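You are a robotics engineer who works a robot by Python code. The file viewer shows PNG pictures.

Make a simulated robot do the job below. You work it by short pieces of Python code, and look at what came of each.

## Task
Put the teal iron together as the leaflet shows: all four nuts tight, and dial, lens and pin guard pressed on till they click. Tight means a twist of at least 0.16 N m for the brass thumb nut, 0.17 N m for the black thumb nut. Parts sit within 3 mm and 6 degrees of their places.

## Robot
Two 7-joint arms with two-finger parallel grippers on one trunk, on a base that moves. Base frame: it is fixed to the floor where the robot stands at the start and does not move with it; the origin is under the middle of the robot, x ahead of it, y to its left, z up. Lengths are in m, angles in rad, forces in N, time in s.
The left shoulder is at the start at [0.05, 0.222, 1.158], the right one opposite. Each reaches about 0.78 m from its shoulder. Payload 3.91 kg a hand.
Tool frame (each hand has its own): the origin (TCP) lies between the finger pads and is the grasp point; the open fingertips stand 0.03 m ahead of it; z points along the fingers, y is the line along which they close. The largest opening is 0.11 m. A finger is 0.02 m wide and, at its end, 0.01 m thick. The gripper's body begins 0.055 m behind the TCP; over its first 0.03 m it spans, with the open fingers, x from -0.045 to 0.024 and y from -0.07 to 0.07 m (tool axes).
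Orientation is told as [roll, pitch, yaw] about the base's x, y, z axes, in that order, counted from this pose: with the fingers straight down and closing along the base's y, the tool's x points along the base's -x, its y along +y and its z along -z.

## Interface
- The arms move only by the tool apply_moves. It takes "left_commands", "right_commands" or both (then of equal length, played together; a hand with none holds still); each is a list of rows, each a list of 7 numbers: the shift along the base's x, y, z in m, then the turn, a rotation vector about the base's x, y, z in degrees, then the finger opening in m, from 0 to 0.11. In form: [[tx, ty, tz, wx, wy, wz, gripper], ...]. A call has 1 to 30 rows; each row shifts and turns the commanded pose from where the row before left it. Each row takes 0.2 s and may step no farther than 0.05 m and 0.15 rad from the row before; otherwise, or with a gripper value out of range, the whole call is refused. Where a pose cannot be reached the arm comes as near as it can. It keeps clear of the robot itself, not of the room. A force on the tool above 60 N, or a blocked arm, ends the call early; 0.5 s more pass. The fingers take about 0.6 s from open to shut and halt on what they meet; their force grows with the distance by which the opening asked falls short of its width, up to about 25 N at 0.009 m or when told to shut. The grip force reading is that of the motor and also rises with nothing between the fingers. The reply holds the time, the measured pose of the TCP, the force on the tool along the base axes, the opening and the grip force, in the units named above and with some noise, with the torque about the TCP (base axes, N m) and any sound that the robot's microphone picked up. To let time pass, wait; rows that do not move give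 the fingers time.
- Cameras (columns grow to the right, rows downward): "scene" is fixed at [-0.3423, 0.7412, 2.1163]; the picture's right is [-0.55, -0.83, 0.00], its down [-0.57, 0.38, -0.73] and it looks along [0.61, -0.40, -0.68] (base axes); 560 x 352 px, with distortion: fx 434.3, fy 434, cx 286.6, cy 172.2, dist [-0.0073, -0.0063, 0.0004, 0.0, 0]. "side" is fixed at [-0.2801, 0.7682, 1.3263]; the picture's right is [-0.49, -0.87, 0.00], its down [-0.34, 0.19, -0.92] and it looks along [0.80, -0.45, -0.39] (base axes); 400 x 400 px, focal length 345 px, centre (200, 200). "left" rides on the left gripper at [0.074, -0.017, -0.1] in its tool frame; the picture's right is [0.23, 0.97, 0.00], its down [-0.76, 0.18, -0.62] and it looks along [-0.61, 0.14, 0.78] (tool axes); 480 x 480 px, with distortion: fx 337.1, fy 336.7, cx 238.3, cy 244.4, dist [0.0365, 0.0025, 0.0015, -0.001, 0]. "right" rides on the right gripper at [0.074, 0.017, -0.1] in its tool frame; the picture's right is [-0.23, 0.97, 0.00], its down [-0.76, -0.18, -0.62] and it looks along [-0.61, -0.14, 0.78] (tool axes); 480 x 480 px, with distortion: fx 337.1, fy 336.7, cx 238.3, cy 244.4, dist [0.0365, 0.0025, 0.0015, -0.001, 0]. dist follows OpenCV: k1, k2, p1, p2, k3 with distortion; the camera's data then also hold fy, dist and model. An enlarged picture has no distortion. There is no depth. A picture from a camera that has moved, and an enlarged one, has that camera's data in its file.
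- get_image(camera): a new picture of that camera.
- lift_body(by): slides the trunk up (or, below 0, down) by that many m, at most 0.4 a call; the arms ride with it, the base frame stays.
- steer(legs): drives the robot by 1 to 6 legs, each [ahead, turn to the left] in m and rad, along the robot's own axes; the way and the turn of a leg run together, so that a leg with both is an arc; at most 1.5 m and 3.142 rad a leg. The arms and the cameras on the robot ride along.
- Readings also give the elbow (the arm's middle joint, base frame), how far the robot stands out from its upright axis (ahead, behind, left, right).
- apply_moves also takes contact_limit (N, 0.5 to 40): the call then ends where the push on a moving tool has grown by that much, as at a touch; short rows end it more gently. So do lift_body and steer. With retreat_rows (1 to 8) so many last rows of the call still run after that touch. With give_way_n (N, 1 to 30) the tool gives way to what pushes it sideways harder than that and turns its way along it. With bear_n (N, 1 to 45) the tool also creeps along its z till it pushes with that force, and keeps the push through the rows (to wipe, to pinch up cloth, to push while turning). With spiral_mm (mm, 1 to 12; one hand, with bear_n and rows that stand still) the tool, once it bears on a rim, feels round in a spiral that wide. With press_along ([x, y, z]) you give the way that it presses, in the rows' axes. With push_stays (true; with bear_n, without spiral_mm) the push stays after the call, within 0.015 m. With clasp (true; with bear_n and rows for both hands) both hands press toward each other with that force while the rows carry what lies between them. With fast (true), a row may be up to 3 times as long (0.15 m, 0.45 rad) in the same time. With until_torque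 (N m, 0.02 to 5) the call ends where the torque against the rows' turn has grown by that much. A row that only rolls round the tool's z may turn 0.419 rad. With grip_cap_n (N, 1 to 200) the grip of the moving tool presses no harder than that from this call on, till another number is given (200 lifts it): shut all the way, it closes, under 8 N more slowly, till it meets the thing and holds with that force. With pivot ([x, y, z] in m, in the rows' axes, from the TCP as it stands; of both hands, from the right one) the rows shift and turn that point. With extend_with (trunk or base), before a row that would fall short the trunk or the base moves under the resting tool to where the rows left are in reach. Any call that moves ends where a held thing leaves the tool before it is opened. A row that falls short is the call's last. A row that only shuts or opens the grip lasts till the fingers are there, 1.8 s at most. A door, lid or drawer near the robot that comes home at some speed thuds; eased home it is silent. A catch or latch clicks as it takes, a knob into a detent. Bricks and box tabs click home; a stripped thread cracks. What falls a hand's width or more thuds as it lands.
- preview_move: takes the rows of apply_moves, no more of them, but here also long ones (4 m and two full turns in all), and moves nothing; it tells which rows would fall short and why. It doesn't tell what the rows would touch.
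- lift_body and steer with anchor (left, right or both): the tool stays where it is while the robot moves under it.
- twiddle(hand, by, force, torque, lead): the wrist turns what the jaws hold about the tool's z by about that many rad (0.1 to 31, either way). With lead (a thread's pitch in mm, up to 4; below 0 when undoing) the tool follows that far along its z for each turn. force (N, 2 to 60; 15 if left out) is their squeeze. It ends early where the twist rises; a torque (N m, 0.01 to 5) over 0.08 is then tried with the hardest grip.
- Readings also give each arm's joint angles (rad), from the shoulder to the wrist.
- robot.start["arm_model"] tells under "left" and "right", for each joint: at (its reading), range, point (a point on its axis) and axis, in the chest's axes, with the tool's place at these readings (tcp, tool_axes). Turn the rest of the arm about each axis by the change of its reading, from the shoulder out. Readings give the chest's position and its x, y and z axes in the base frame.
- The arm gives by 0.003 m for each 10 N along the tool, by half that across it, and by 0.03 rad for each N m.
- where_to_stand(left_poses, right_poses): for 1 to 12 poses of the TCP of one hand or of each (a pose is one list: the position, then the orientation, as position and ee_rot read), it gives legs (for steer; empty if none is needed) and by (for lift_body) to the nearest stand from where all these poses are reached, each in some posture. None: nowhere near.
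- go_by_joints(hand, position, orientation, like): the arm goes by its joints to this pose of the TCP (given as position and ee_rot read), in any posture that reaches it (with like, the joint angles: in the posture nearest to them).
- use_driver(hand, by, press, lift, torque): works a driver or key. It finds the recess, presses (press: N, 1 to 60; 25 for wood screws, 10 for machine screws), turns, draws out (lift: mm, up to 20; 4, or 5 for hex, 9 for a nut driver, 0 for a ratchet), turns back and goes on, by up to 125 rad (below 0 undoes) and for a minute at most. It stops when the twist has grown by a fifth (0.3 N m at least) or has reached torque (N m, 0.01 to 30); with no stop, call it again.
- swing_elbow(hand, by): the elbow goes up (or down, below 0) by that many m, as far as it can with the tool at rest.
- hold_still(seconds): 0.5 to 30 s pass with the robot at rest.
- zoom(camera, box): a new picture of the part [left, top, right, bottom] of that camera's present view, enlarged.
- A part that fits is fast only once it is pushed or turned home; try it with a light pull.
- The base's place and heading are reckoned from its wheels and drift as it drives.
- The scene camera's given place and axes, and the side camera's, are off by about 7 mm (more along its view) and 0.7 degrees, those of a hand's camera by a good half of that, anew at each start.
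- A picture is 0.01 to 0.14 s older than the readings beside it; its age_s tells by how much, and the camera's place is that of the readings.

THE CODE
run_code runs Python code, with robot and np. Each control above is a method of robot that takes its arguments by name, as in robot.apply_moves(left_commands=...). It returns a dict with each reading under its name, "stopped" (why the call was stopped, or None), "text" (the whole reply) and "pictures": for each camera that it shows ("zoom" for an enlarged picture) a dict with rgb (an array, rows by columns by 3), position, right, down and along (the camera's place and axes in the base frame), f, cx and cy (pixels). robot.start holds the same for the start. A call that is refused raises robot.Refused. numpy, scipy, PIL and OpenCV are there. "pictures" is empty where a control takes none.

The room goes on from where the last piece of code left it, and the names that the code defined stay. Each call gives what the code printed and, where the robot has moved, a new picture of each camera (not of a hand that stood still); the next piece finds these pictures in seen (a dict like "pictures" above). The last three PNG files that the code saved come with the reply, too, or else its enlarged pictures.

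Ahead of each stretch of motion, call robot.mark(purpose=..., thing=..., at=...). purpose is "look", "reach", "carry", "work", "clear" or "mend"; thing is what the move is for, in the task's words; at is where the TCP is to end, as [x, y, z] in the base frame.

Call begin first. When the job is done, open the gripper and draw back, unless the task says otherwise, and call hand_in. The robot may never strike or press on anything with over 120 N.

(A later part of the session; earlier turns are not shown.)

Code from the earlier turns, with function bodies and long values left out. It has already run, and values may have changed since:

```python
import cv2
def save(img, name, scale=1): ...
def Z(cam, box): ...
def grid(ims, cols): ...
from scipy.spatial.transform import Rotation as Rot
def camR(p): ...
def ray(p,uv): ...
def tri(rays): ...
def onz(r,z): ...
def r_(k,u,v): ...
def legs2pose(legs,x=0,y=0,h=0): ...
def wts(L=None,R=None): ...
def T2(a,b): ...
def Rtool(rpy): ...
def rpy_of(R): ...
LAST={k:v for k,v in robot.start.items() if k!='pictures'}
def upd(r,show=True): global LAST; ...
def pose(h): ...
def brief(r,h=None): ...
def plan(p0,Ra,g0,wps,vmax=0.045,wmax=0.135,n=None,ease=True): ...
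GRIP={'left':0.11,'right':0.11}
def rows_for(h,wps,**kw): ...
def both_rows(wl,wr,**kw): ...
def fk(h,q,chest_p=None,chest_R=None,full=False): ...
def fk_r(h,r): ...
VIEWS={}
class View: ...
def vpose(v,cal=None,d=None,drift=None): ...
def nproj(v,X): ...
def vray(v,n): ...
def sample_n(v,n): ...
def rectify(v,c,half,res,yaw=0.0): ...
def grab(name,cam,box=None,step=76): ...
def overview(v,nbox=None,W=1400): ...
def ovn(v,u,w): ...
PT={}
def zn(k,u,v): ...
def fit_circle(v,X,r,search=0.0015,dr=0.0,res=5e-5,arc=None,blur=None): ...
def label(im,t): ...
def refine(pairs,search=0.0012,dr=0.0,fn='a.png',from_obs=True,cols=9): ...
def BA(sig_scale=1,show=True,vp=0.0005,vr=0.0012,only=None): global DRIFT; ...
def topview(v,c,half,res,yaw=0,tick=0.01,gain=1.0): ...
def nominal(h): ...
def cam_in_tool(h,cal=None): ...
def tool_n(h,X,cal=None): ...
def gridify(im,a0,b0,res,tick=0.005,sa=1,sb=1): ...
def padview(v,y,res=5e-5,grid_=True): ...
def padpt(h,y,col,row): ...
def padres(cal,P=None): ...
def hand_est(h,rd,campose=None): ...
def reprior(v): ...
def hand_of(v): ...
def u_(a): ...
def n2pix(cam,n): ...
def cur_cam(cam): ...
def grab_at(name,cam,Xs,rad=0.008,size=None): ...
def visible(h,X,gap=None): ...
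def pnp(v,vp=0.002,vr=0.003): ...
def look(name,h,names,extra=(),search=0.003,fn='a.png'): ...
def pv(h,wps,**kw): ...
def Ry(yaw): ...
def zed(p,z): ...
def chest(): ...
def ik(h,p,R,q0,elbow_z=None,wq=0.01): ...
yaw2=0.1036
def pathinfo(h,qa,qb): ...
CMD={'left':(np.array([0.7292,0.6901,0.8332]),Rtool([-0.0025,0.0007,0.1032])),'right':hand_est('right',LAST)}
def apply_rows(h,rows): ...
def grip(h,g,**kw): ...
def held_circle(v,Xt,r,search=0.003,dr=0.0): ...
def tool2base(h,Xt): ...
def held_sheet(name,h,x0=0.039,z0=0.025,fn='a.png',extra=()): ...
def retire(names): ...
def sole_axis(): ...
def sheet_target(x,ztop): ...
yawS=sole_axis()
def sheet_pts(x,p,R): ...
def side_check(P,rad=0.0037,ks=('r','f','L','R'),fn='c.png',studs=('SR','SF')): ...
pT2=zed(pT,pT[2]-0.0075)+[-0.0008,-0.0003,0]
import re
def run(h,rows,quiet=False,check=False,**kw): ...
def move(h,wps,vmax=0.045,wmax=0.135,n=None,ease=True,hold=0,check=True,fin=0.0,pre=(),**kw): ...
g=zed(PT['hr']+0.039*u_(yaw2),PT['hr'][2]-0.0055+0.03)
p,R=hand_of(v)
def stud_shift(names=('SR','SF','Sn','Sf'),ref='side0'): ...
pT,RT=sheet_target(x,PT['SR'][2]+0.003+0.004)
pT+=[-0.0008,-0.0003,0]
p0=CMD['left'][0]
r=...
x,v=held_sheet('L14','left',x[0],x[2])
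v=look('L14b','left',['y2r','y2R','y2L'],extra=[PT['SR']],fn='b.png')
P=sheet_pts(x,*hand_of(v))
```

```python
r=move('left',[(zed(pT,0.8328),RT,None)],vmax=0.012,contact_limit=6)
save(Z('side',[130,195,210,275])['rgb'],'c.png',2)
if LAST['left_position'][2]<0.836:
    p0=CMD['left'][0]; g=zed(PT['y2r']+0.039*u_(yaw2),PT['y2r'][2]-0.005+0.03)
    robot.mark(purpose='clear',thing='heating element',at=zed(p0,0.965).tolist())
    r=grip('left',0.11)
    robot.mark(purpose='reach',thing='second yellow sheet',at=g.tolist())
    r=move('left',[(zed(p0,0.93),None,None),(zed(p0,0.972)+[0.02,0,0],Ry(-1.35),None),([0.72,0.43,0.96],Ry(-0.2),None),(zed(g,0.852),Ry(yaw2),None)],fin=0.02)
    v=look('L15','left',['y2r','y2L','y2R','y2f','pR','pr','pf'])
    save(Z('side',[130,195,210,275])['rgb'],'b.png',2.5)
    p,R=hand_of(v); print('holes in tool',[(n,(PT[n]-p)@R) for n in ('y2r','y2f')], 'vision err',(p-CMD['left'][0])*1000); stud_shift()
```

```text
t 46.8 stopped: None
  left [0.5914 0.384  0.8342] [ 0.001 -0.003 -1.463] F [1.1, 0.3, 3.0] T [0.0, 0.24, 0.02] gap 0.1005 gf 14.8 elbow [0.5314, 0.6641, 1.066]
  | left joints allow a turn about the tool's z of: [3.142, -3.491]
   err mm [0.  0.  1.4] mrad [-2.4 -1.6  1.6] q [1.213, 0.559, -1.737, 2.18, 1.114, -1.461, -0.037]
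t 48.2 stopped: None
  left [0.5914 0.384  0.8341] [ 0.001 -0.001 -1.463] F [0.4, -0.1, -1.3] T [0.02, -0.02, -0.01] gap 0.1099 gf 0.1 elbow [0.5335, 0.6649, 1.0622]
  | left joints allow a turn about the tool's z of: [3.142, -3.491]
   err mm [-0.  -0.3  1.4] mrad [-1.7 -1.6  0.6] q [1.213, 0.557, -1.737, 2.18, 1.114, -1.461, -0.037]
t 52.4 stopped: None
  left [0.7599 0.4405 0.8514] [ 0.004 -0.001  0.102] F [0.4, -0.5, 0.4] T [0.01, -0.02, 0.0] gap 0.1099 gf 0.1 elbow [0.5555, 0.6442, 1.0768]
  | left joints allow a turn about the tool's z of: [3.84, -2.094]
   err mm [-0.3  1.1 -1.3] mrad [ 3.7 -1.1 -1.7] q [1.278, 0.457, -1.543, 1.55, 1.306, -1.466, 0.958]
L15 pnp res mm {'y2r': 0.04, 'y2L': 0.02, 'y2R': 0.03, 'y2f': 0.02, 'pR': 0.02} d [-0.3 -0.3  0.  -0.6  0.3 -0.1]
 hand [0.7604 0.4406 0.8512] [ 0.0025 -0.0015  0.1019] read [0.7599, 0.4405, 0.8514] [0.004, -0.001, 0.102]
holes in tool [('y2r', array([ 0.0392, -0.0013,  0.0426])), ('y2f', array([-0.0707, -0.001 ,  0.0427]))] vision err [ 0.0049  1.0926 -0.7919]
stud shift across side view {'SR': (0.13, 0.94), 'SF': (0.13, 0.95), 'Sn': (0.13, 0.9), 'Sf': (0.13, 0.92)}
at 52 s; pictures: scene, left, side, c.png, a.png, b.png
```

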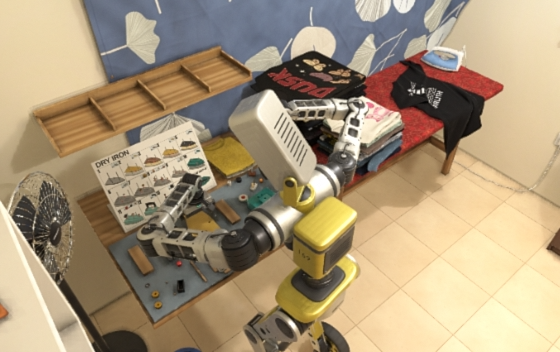

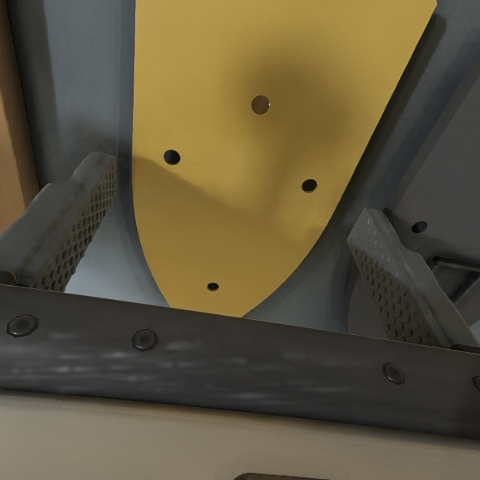

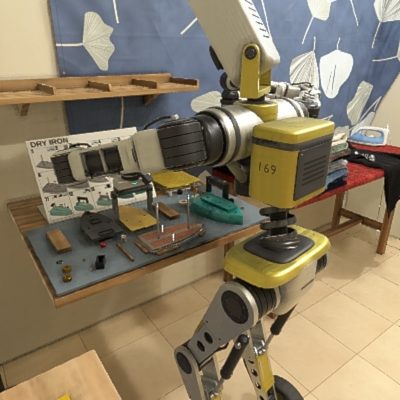

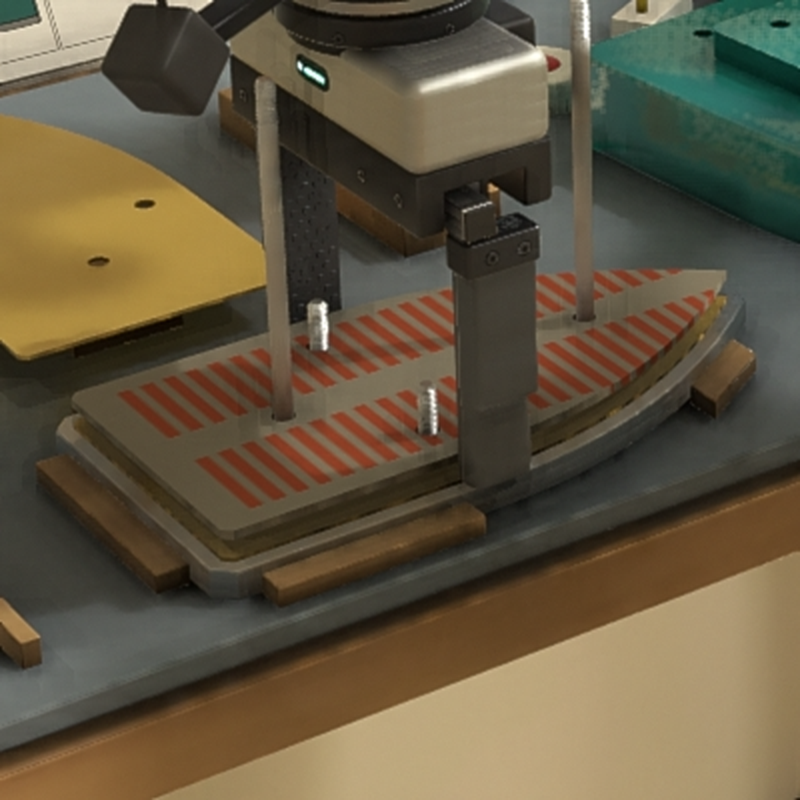

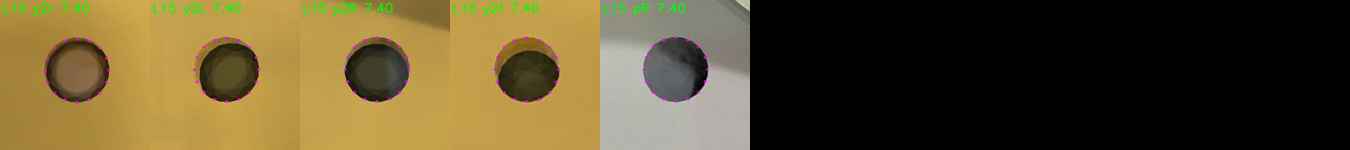

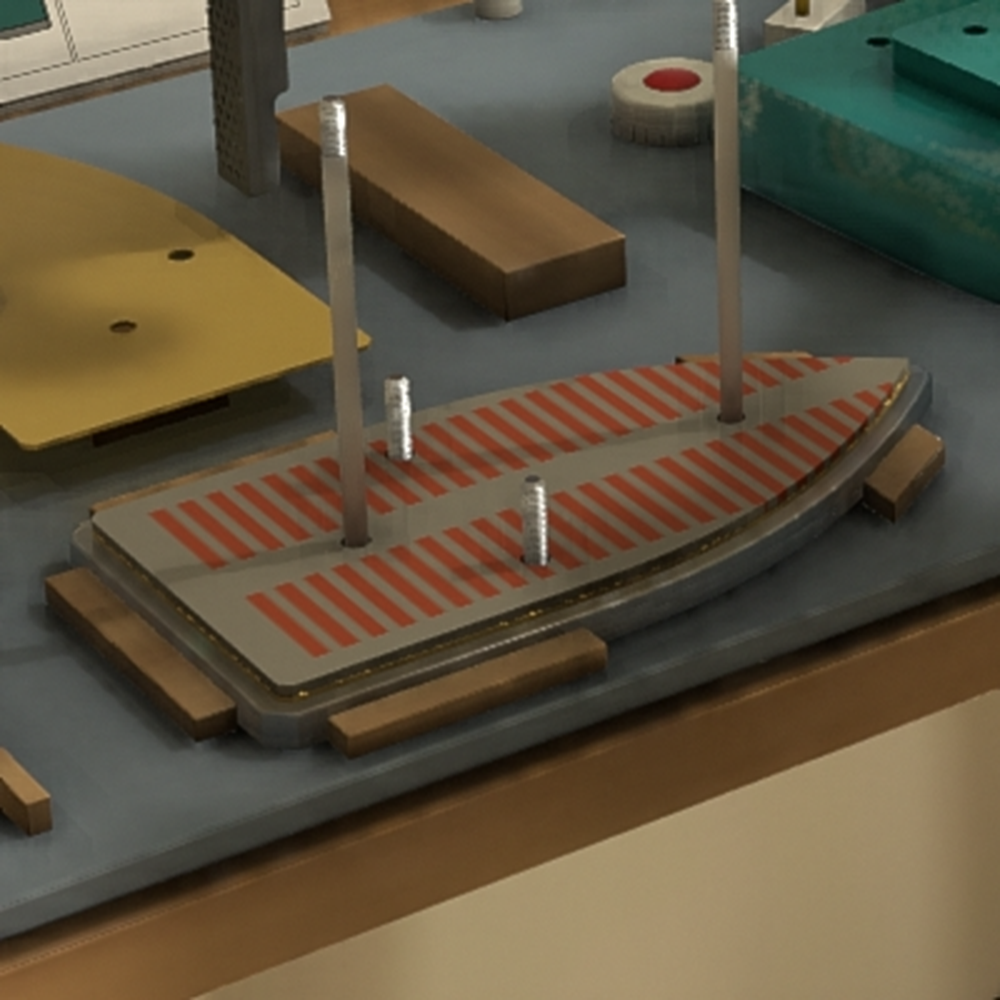

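```python
r=move('left',[(g+[0,-0.0009,0.0012],Ry(yaw2+0.001),None)],n=3,ease=False,contact_limit=4)
assert not r['stopped']
r=grip('left',0.0,grip_cap_n=15)
x,v=held_sheet('L16','left',0.039,0.0245)
assert abs(x[2]-0.0245)<0.003 and abs(r['left_finger_gap']-0.1005)<0.002
retire(['y2r','y2L','y2R','y2f'])
pT,RT=sheet_target(x,PT['SR'][2]+0.0015+0.0045); pT+=[-0.0006,-0.0002,0]; print(pT,rpy_of(RT))
robot.mark(purpose='carry',thing='second yellow sheet',at=zed(pT,0.835).tolist())
p0=CMD['left'][0]
r=move('left',[(zed(p0,0.87),None,None),([0.745,0.435,0.955],Ry(-0.3),None),([0.65,0.405,0.985],Ry(-1.15),None),(pT,RT,None)],fin=0.016)
def hover_check(name,x):
    x,v=held_sheet(name,'left',x[0],x[2],extra=[PT['SR']])
    # hand's place from the rear stud seen through its hole and from the side camera
    Xm,rr,sc,vis=fit_circle(v,PT['SR'],0.002,0.002); e=PT['SR']-Xm; print('rear stud says hand is off its reading by',e*1000)
    p,R=hand_of(v); P=sheet_pts(x,p+e,R); print('hole - stud mm',(P['r']-PT['SR'])*1000,(P['f']-PT['SF'])*1000)
    side_check(P); save(np.hstack([topview(v,PT['SR'],0.008,2.5e-5,yawS,tick=0.001),cv2.resize(vis,(640,640))]),'a.png'); return x,P
x,P=hover_check('L17',x)
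```

```text
t 53.5 stopped: None
  left [0.7592 0.4382 0.8321] [ 0.004 -0.001  0.102] F [0.3, -1.0, 0.3] T [-0.04, 0.01, -0.01] gap 0.1099 gf 0.1 elbow [0.5595, 0.6374, 1.0684]
  | left joints allow a turn about the tool's z of: [4.014, -2.094]
   err mm [-1.3 -0.3 -3.3] mrad [ 3.6 -0.2 -2.6] q [1.244, 0.445, -1.557, 1.527, 1.278, -1.435, 0.955]
t 54.2 stopped: None
  left [0.7601 0.4396 0.8326] [ 0.004 -0.001  0.102] F [-0.3, -0.1, 0.5] T [0.02, 0.0, 0.01] gap 0.1006 gf 15.2 elbow [0.5577, 0.6398, 1.0666]
  | left joints allow a turn about the tool's z of: [4.014, -2.094]
   err mm [-0.6  0.1 -2.8] mrad [ 3.2 -0.5 -2.4] q [1.244, 0.443, -1.555, 1.525, 1.278, -1.436, 0.955]
rear hole in tool [0.0383 0.     0.024 ] rot [ 0.0081  0.0018 -0.0043] res [-0.1 -0.   0.1  0.1  0.1 -0.1  0.8  0.2]
[0.5922 0.3868 0.9531] [ 0.      0.     -1.4703]
t 57.9 stopped: None
  left [0.5933 0.3862 0.9513] [ 0.003 -0.001 -1.472] F [-0.5, -0.1, -0.8] T [0.03, 0.02, -0.02] gap 0.1006 gf 15.1 elbow [0.5458, 0.6716, 1.1239]
  | left joints allow a turn about the tool's z of: [2.967, -2.967]
   err mm [ 1.1 -0.7 -2. ] mrad [-0.3 -3.8 -0.9] q [1.44, 0.565, -1.503, 2.3, 1.482, -1.642, 0.01]
rear hole in tool [0.0384 0.0001 0.0239] rot [ 0.0084  0.0025 -0.004 ] res [-0.1 -0.1  0.   0.1  0.1 -0.1  0.8  0.3]
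rear stud says hand is off its reading by [-0.4875  0.3375  0.    ]
hole - stud mm [ 0.2389 -0.3221  4.3915] [ 0.077  -0.2103  4.1491]
side r seen minus predicted: across -0.54 mm, up 0.15 mm
side f seen minus predicted: across -0.52 mm, up 0.29 mm
side L seen minus predicted: across -0.56 mm, up 0.22 mm
side R seen minus predicted: across -0.57 mm, up 0.20 mm
at 58 s; pictures: scene, left, side, c.png, a.png
```

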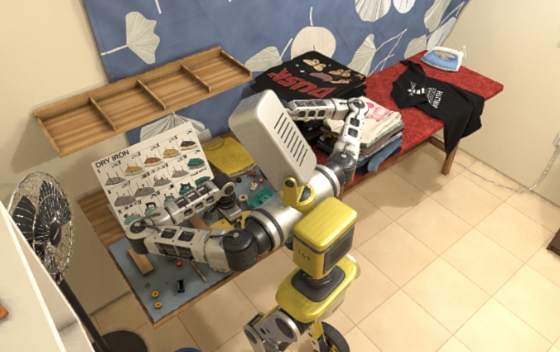

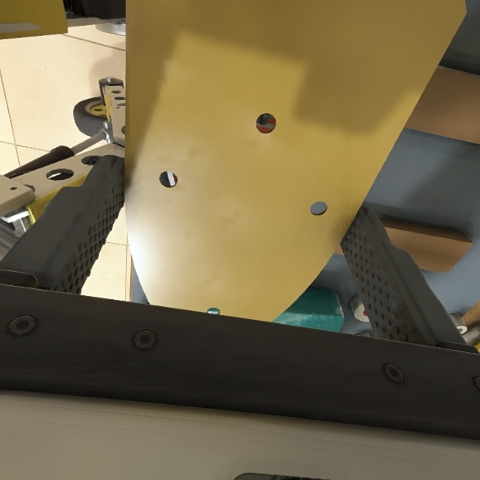

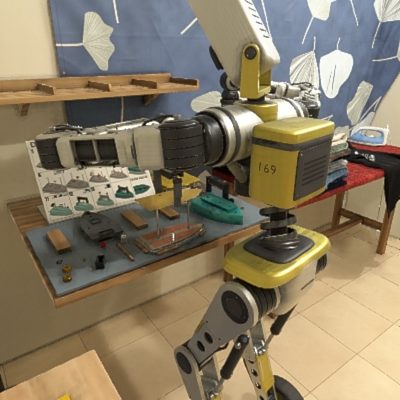

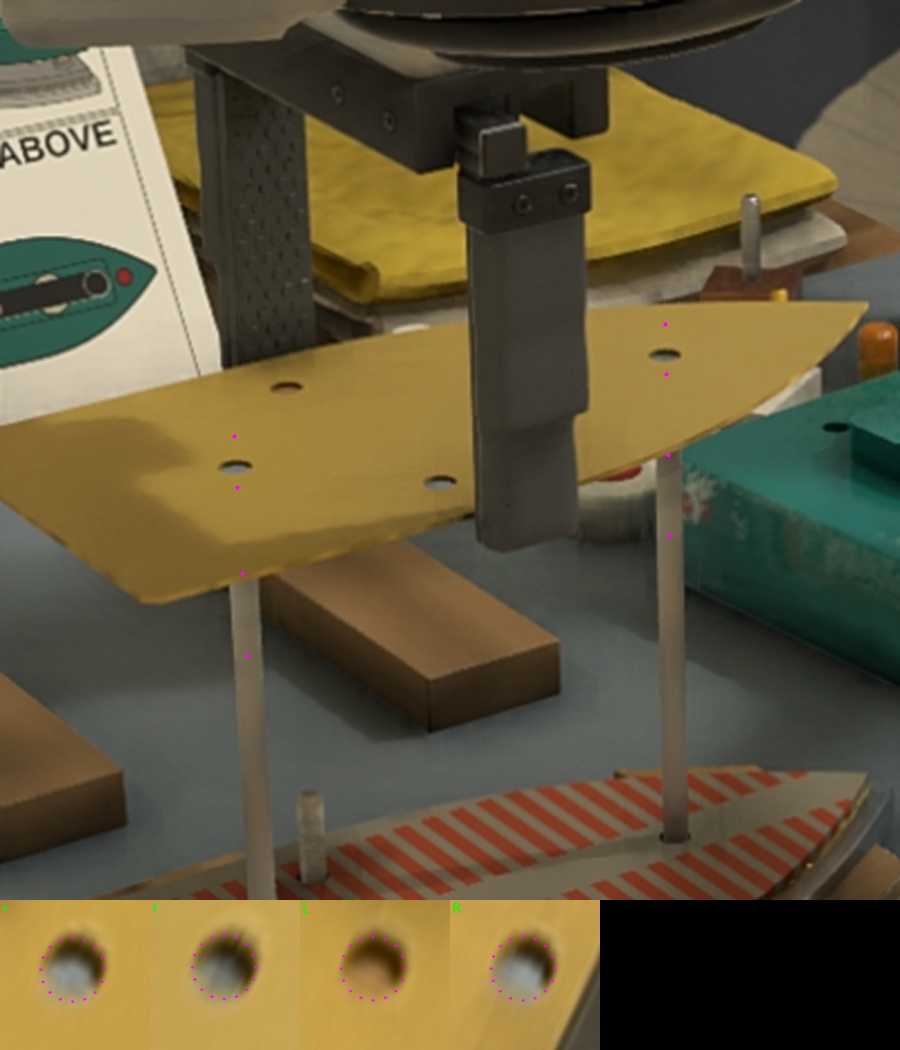

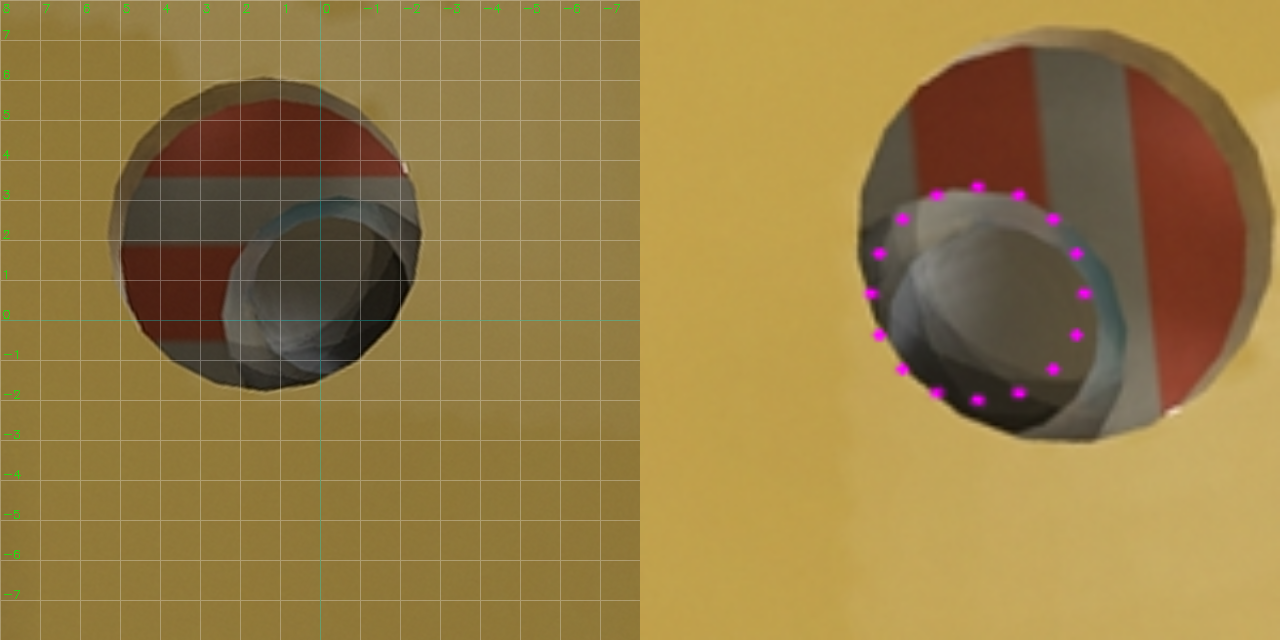

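```python
pT=pT+[-0.0005,0,0]
r=move('left',[(zed(pT,pT[2]-0.002),RT,None),(zed(pT,0.8368),RT,None)],vmax=0.012,contact_limit=6)
save(Z('side',[130,195,210,275])['rgb'],'c.png',2)
if LAST['left_position'][2]<0.840:
    p0=CMD['left'][0]; g=zed(PT['pr']+0.040*u_(yaw2),PT['pr'][2]-0.008+0.03+0.002)
    robot.mark(purpose='clear',thing='second yellow sheet',at=zed(p0,0.965).tolist())
    r=grip('left',0.11)
    robot.mark(purpose='reach',thing='pressure plate',at=g.tolist())
    r=move('left',[(zed(p0,0.93),None,None),(zed(p0,0.972)+[0.015,0.01,0],Ry(-1.35),None),([0.715,0.53,0.96],Ry(-0.2),None),(zed(g,0.858),Ry(yaw2),None)],fin=0.02)
    v=look('L18','left',['pR','pr','pf','pL'])
    save(Z('side',[130,195,210,275])['rgb'],'b.png',2.5)
    p,R=hand_of(v); print('holes in tool',[(n,(PT[n]-p)@R) for n in ('pr','pf')], 'vision err',(p-CMD['left'][0])*1000); stud_shift()
```

```text
t 62.8 stopped: None
  left [0.592  0.3872 0.8352] [ 0.002  0.001 -1.471] F [-0.7, 0.4, 3.8] T [-0.02, 0.19, 0.01] gap 0.1006 gf 15.8 elbow [0.534, 0.6663, 1.0592]
  | left joints allow a turn about the tool's z of: [3.142, -3.491]
   err mm [ 0.2  0.2 -1.6] mrad [ 1.2 -0.7 -1.3] q [1.213, 0.565, -1.719, 2.19, 1.126, -1.48, -0.051]
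t 63.8 stopped: None
  left [0.5918 0.3872 0.8352] [ 0.004  0.001 -1.471] F [-0.2, -0.6, 0.8] T [0.0, -0.01, 0.01] gap 0.1099 gf 0.0 elbow [0.5307, 0.667, 1.0603]
  | left joints allow a turn about the tool's z of: [3.142, -3.316]
   err mm [-0.   0.1 -1.6] mrad [ 1.  -2.6 -1.3] q [1.213, 0.565, -1.719, 2.192, 1.124, -1.48, -0.049]
t 67.9 stopped: None
  left [0.7557 0.5661 0.8575] [-0.001  0.     0.1  ] F [0.0, 0.4, -0.2] T [-0.01, -0.02, -0.02] gap 0.1099 gf 0.0 elbow [0.5052, 0.7012, 1.0843]
  | left joints allow a turn about the tool's z of: [3.665, -2.269]
   err mm [0.3 0.2 0.3] mrad [-0.6  1.1 -2.4] q [1.253, 0.723, -1.466, 1.527, 1.339, -1.456, 0.66]
L18 pnp res mm {'pR': 0.01, 'pr': 0.02, 'pf': 0.04, 'pL': 0.04} d [-0.2  0.3 -0.9 -0.3 -0.2 -0.3]
 hand [0.7559 0.5652 0.8582] [-0.0006  0.0014  0.0998] read [0.7557, 0.5661, 0.8575] [-0.001, 0.0, 0.1]
holes in tool [('pr', array([0.0406, 0.0001, 0.0432])), ('pf', array([-0.0693,  0.0005,  0.0431]))] vision err [ 0.681  -0.1204  0.2011]
stud shift across side view {'SR': (0.13, 0.91), 'SF': (0.13, 0.95), 'Sn': (0.0, 0.93), 'Sf': (0.13, 0.9)}
at 68 s; pictures: scene, left, side, c.png, a.png, b.png
```

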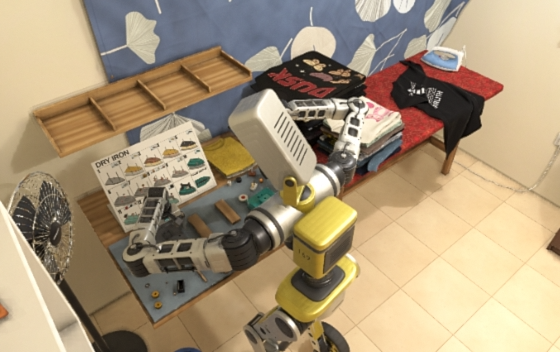

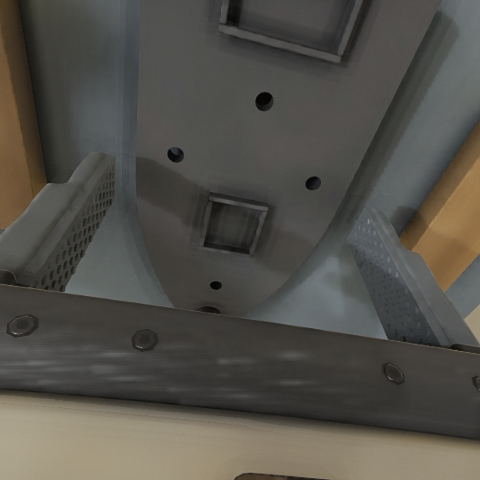

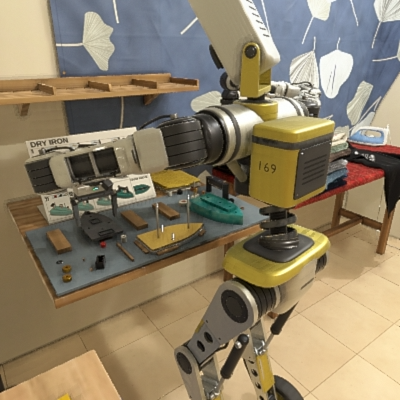

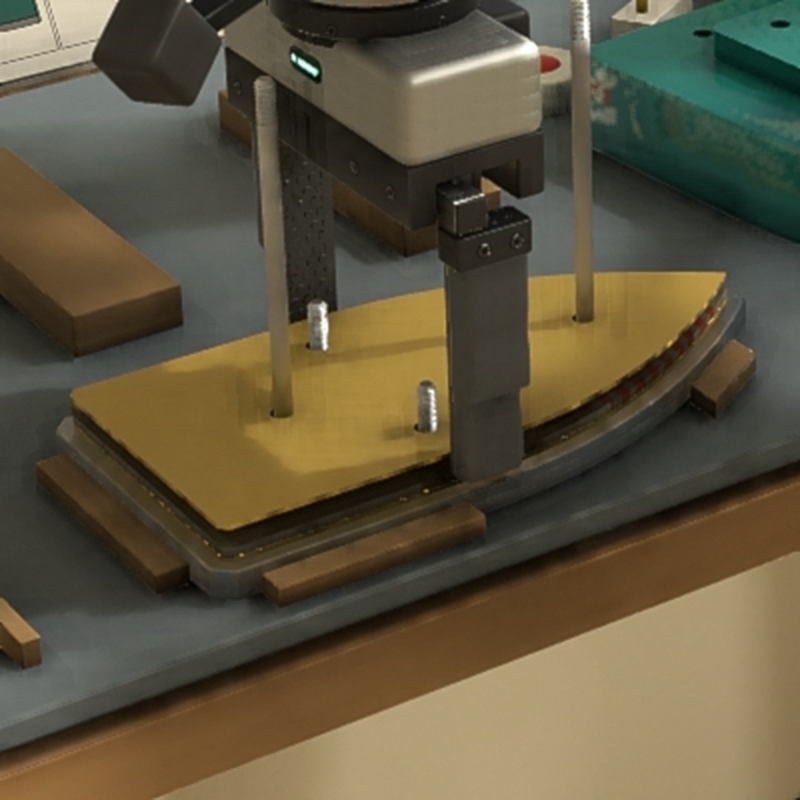

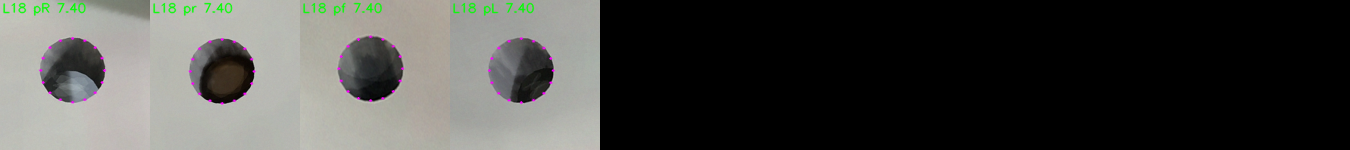

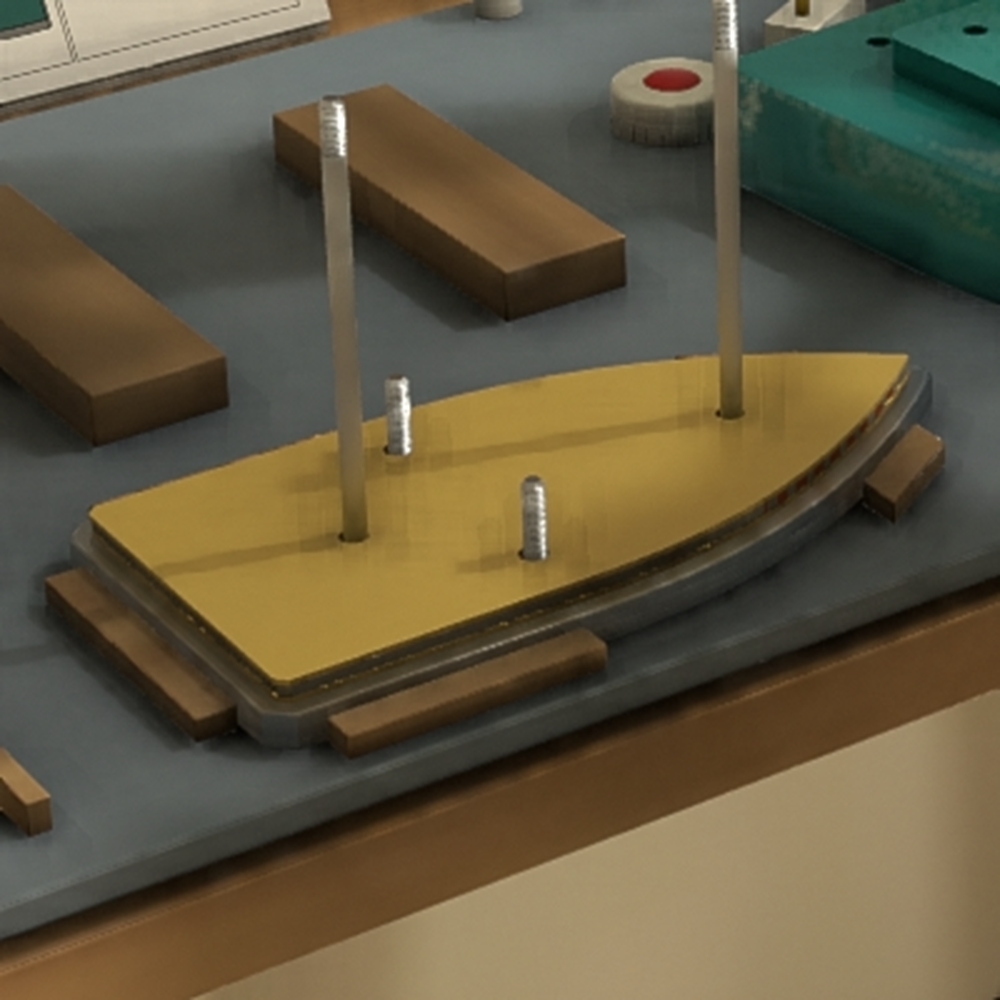

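```python
VIEWS['L18'].tiles+=[Z('left',[195,185,275,265]),Z('left',[210,0,290,80]),Z('left',[285,0,365,80])]
r=move('left',[(zed(g,0.8370)+[-0.0003,0,0],Ry(yaw2+0.002),None)],n=3,ease=False,contact_limit=4)
assert not r['stopped']
r=grip('left',0.0,grip_cap_n=200)
x,v=held_sheet('L19','left',0.040,0.021)
assert abs(x[2]-0.021)<0.003 and abs(r['left_finger_gap']-0.1)<0.002
retire(['pr','pL','pR','pf'])
pT,RT=sheet_target(x,PT['SR'][2]+0.008+0.008); pT+=[-0.0006,-0.0002,0]; print(pT,rpy_of(RT))
robot.mark(purpose='carry',thing='pressure plate',at=zed(pT,0.837).tolist())
p0=CMD['left'][0]
r=move('left',[(zed(p0,0.87),None,None),([0.735,0.545,0.96],Ry(-0.3),None),([0.64,0.435,0.99],Ry(-1.15),None),(pT,RT,None)],fin=0.016,vmax=0.035,wmax=0.11)
x,P=hover_check('L20',x)
```

```text
t 69.2 stopped: None
  left [0.7549 0.5649 0.8376] [-0.001 -0.002  0.11 ] F [-0.6, 0.4, 0.1] T [-0.01, 0.04, -0.01] gap 0.1099 gf 0.1 elbow [0.5064, 0.6976, 1.0792]
  | left joints allow a turn about the tool's z of: [3.665, -2.443]
   err mm [ 0.4 -0.3  0.2] mrad [-0.5 -1.1  4. ] q [1.246, 0.716, -1.513, 1.506, 1.335, -1.4, 0.665]
t 70.2 stopped: None
  left [0.755  0.5648 0.8375] [-0.002 -0.002  0.109] F [1.5, -0.1, 0.8] T [-0.01, 0.06, 0.0] gap 0.1009 gf 25.0 elbow [0.5064, 0.6976, 1.0792]
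  | left joints allow a turn about the tool's z of: [3.665, -2.443]
   err mm [ 0.7 -0.5  0.1] mrad [-1.  -1.1  3.5] q [1.246, 0.714, -1.513, 1.504, 1.335, -1.4, 0.665]
rear hole in tool [0.0401 0.0003 0.0214] rot [-0.0019  0.0011  0.0041] res [ 0.  -0.1 -0.   0.   0.   0.1 -0.2  0.1]
[0.5925 0.385  0.9606] [ 0.     0.    -1.462]
t 74.6 stopped: None
  left [0.593  0.3845 0.9602] [ 0.002 -0.001 -1.46 ] F [0.5, -0.3, -6.8] T [-0.01, 0.01, -0.03] gap 0.1009 gf 24.9 elbow [0.5479, 0.6682, 1.1216]
  | left joints allow a turn about the tool's z of: [2.967, -2.967]
   err mm [ 1.1  0.  -0.1] mrad [-1.1 -2.2  4.2] q [1.447, 0.559, -1.473, 2.3, 1.511, -1.663, 0.03]
rear hole in tool [0.0401 0.0003 0.0214] rot [-0.0007  0.0039  0.0047] res [ 0.  -0.2 -0.1  0.1  0.1  0.1 -0.1  0.4]
rear stud says hand is off its reading by [-0.4875  1.0375  0.    ]
hole - stud mm [ 0.2135  0.6181 16.0728] [ 0.5895  0.7871 15.8068]
side r seen minus predicted: across 0.59 mm, up -1.11 mm
side f seen minus predicted: across 0.38 mm, up -1.18 mm
side L seen minus predicted: across 0.60 mm, up -1.18 mm
side R seen minus predicted: across 0.47 mm, up -1.10 mm
at 75 s; pictures: scene, left, side, c.png, a.png
```

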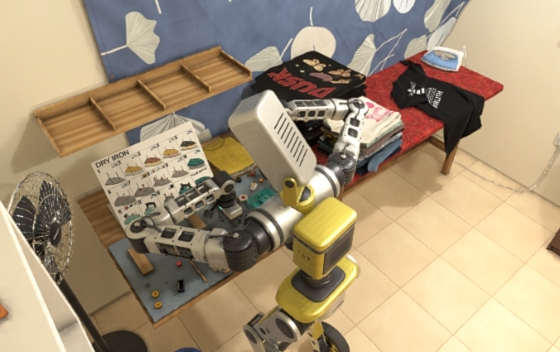

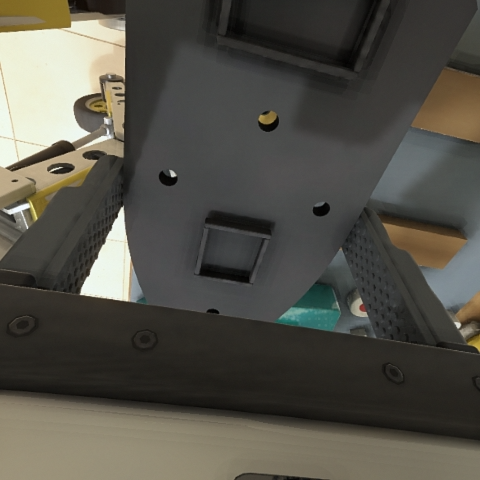

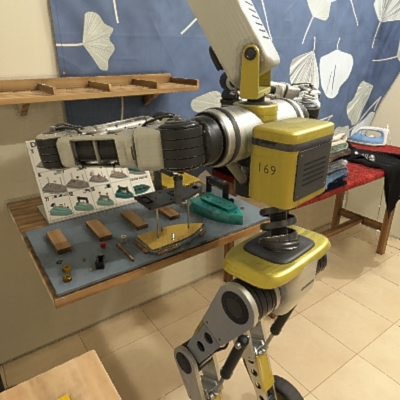

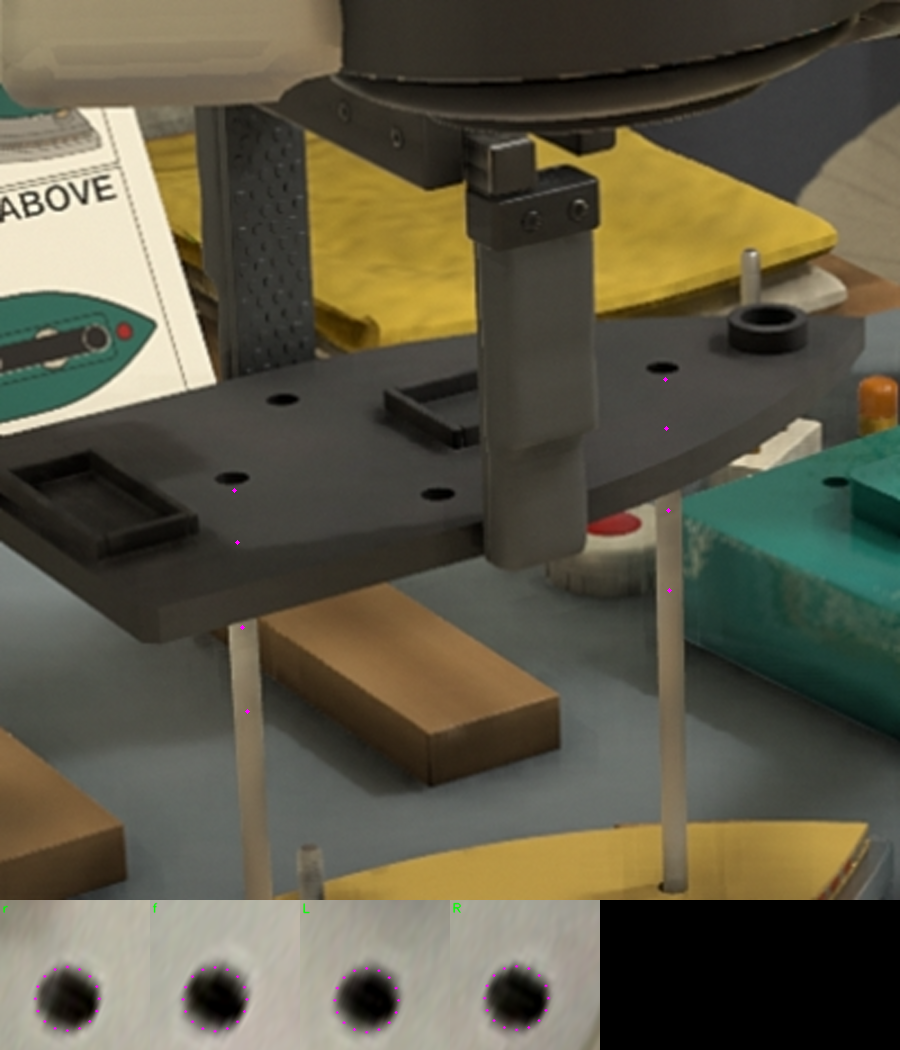

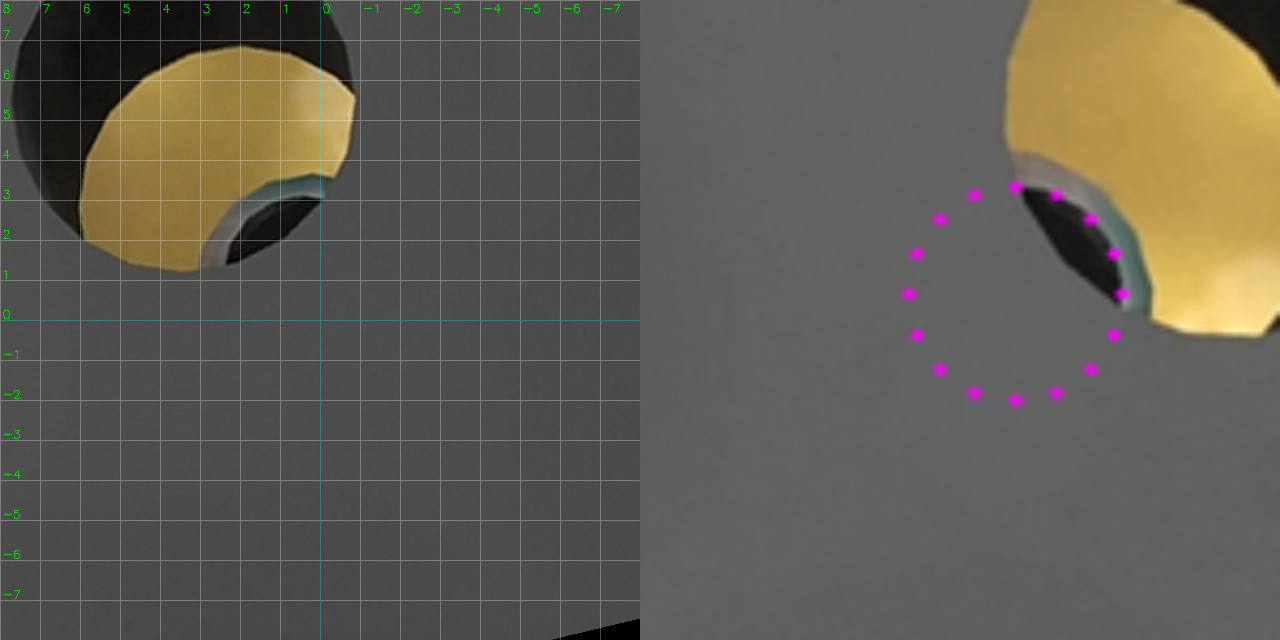

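```python
pT=pT+[-0.0003,-0.0003,0]
r=move('left',[(zed(pT,pT[2]-0.003),RT,None),(zed(pT,0.834),RT,None)],vmax=0.012,contact_limit=7)
save(Z('side',[130,195,210,275])['rgb'],'c.png',2.5)
```

```text
t 80.5 stopped: stopped in row 12 (left hand): the force on the tool changed by as much as was asked; the commanded pose now lies on the row's line, as far along as the tool got
  left [0.5939 0.3841 0.8366] [-0.005  0.001 -1.46 ] F [0.9, 0.2, -6.4] T [-0.04, 0.02, -0.02] gap 0.1009 gf 24.6 elbow [0.5335, 0.6661, 1.0558]
  | left joints allow a turn about the tool's z of: [3.142, -3.316]
  | stopped in row 12 (left hand): the force on the tool changed by as much as was asked; the commanded pose now lies on the row's line, as far along as the tool got
   err mm [ 2.5 -0.2  0. ] mrad [-0.5  5.1  3.5] q [1.208, 0.557, -1.7, 2.182, 1.138, -1.492, -0.042]
at 80 s; pictures: scene, left, side, c.png
```

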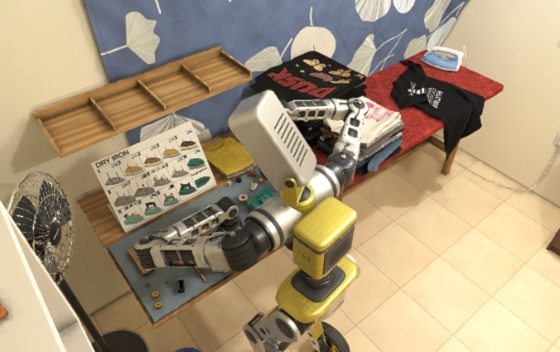

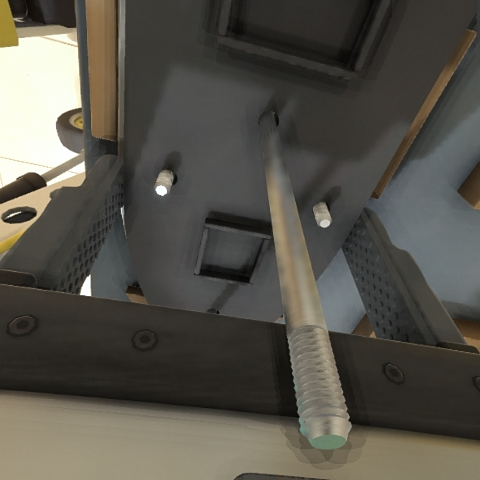

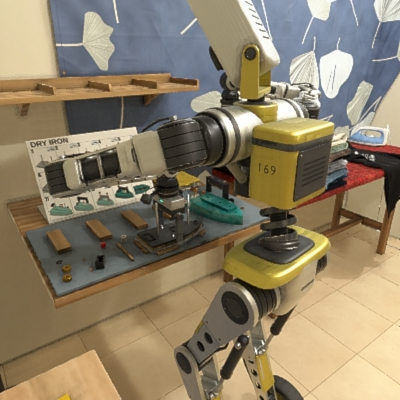

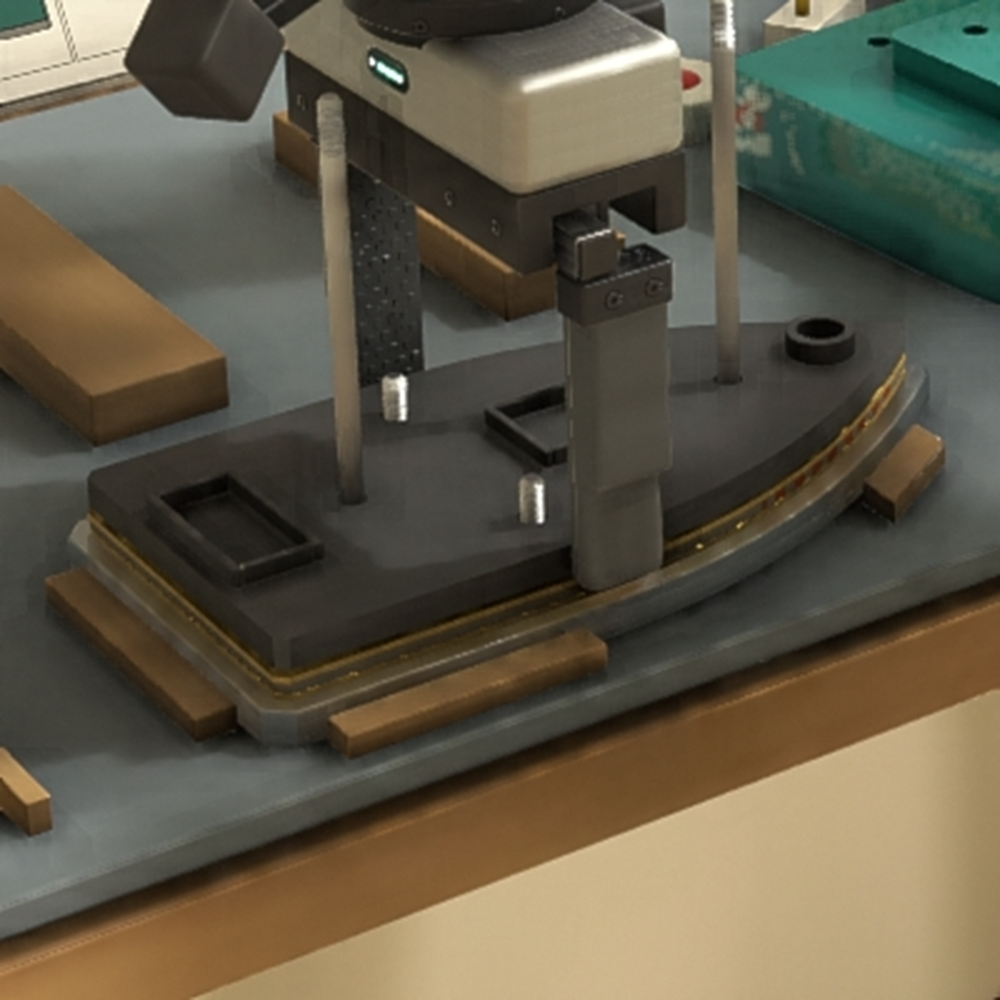

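```python
p0=CMD['left'][0]+[0.001,0,0]
robot.mark(purpose='clear',thing='pressure plate',at=zed(p0,0.965).tolist())
r=grip('left',0.11)
r=move('left',[(zed(p0,0.93),None,None),(zed(p0,0.975)+[0.0,0.02,0],None,None)],hold=1)
stud_shift()
v=grab('L21','left',[130,60,480,330]); reprior(v)
save(overview(v),'a.png'); print(v.ov)
save(Z('side',[130,195,210,275])['rgb'],'c.png',2.5)
```

```text
t 81.0 stopped: None
  left [0.5942 0.3839 0.8369] [-0.003 -0.001 -1.46 ] F [0.1, -0.2, -0.3] T [0.02, -0.01, 0.0] gap 0.1103 gf 0.1 elbow [0.5335, 0.6661, 1.0558]
  | left joints allow a turn about the tool's z of: [3.142, -3.316]
   err mm [ 2.7 -0.5  0.2] mrad [-1.2  3.8  2.5] q [1.208, 0.555, -1.7, 2.18, 1.138, -1.492, -0.044]
t 82.4 stopped: None
  left [0.5939 0.4052 0.9759] [-0.002 -0.003 -1.46 ] F [0.2, -0.8, 0.6] T [0.0, 0.01, 0.01] gap 0.1103 gf 0.1 elbow [0.5337, 0.6857, 1.1267]
  | left joints allow a turn about the tool's z of: [2.967, -2.967]
   err mm [1.  0.8 1.4] mrad [-3.3  1.2  2.7] q [1.452, 0.635, -1.408, 2.316, 1.564, -1.7, -0.033]
stud shift across side view {'SR': (-0.26, 0.96), 'SF': (-0.53, 0.96), 'Sn': (-0.26, 0.95), 'Sf': (-0.39, 0.93)}
(np.float64(-0.320407557621921), np.float64(-0.5443786982248521), np.float64(1360.567549885586))
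at 82 s; pictures: scene, left, side, a.png, c.png
```

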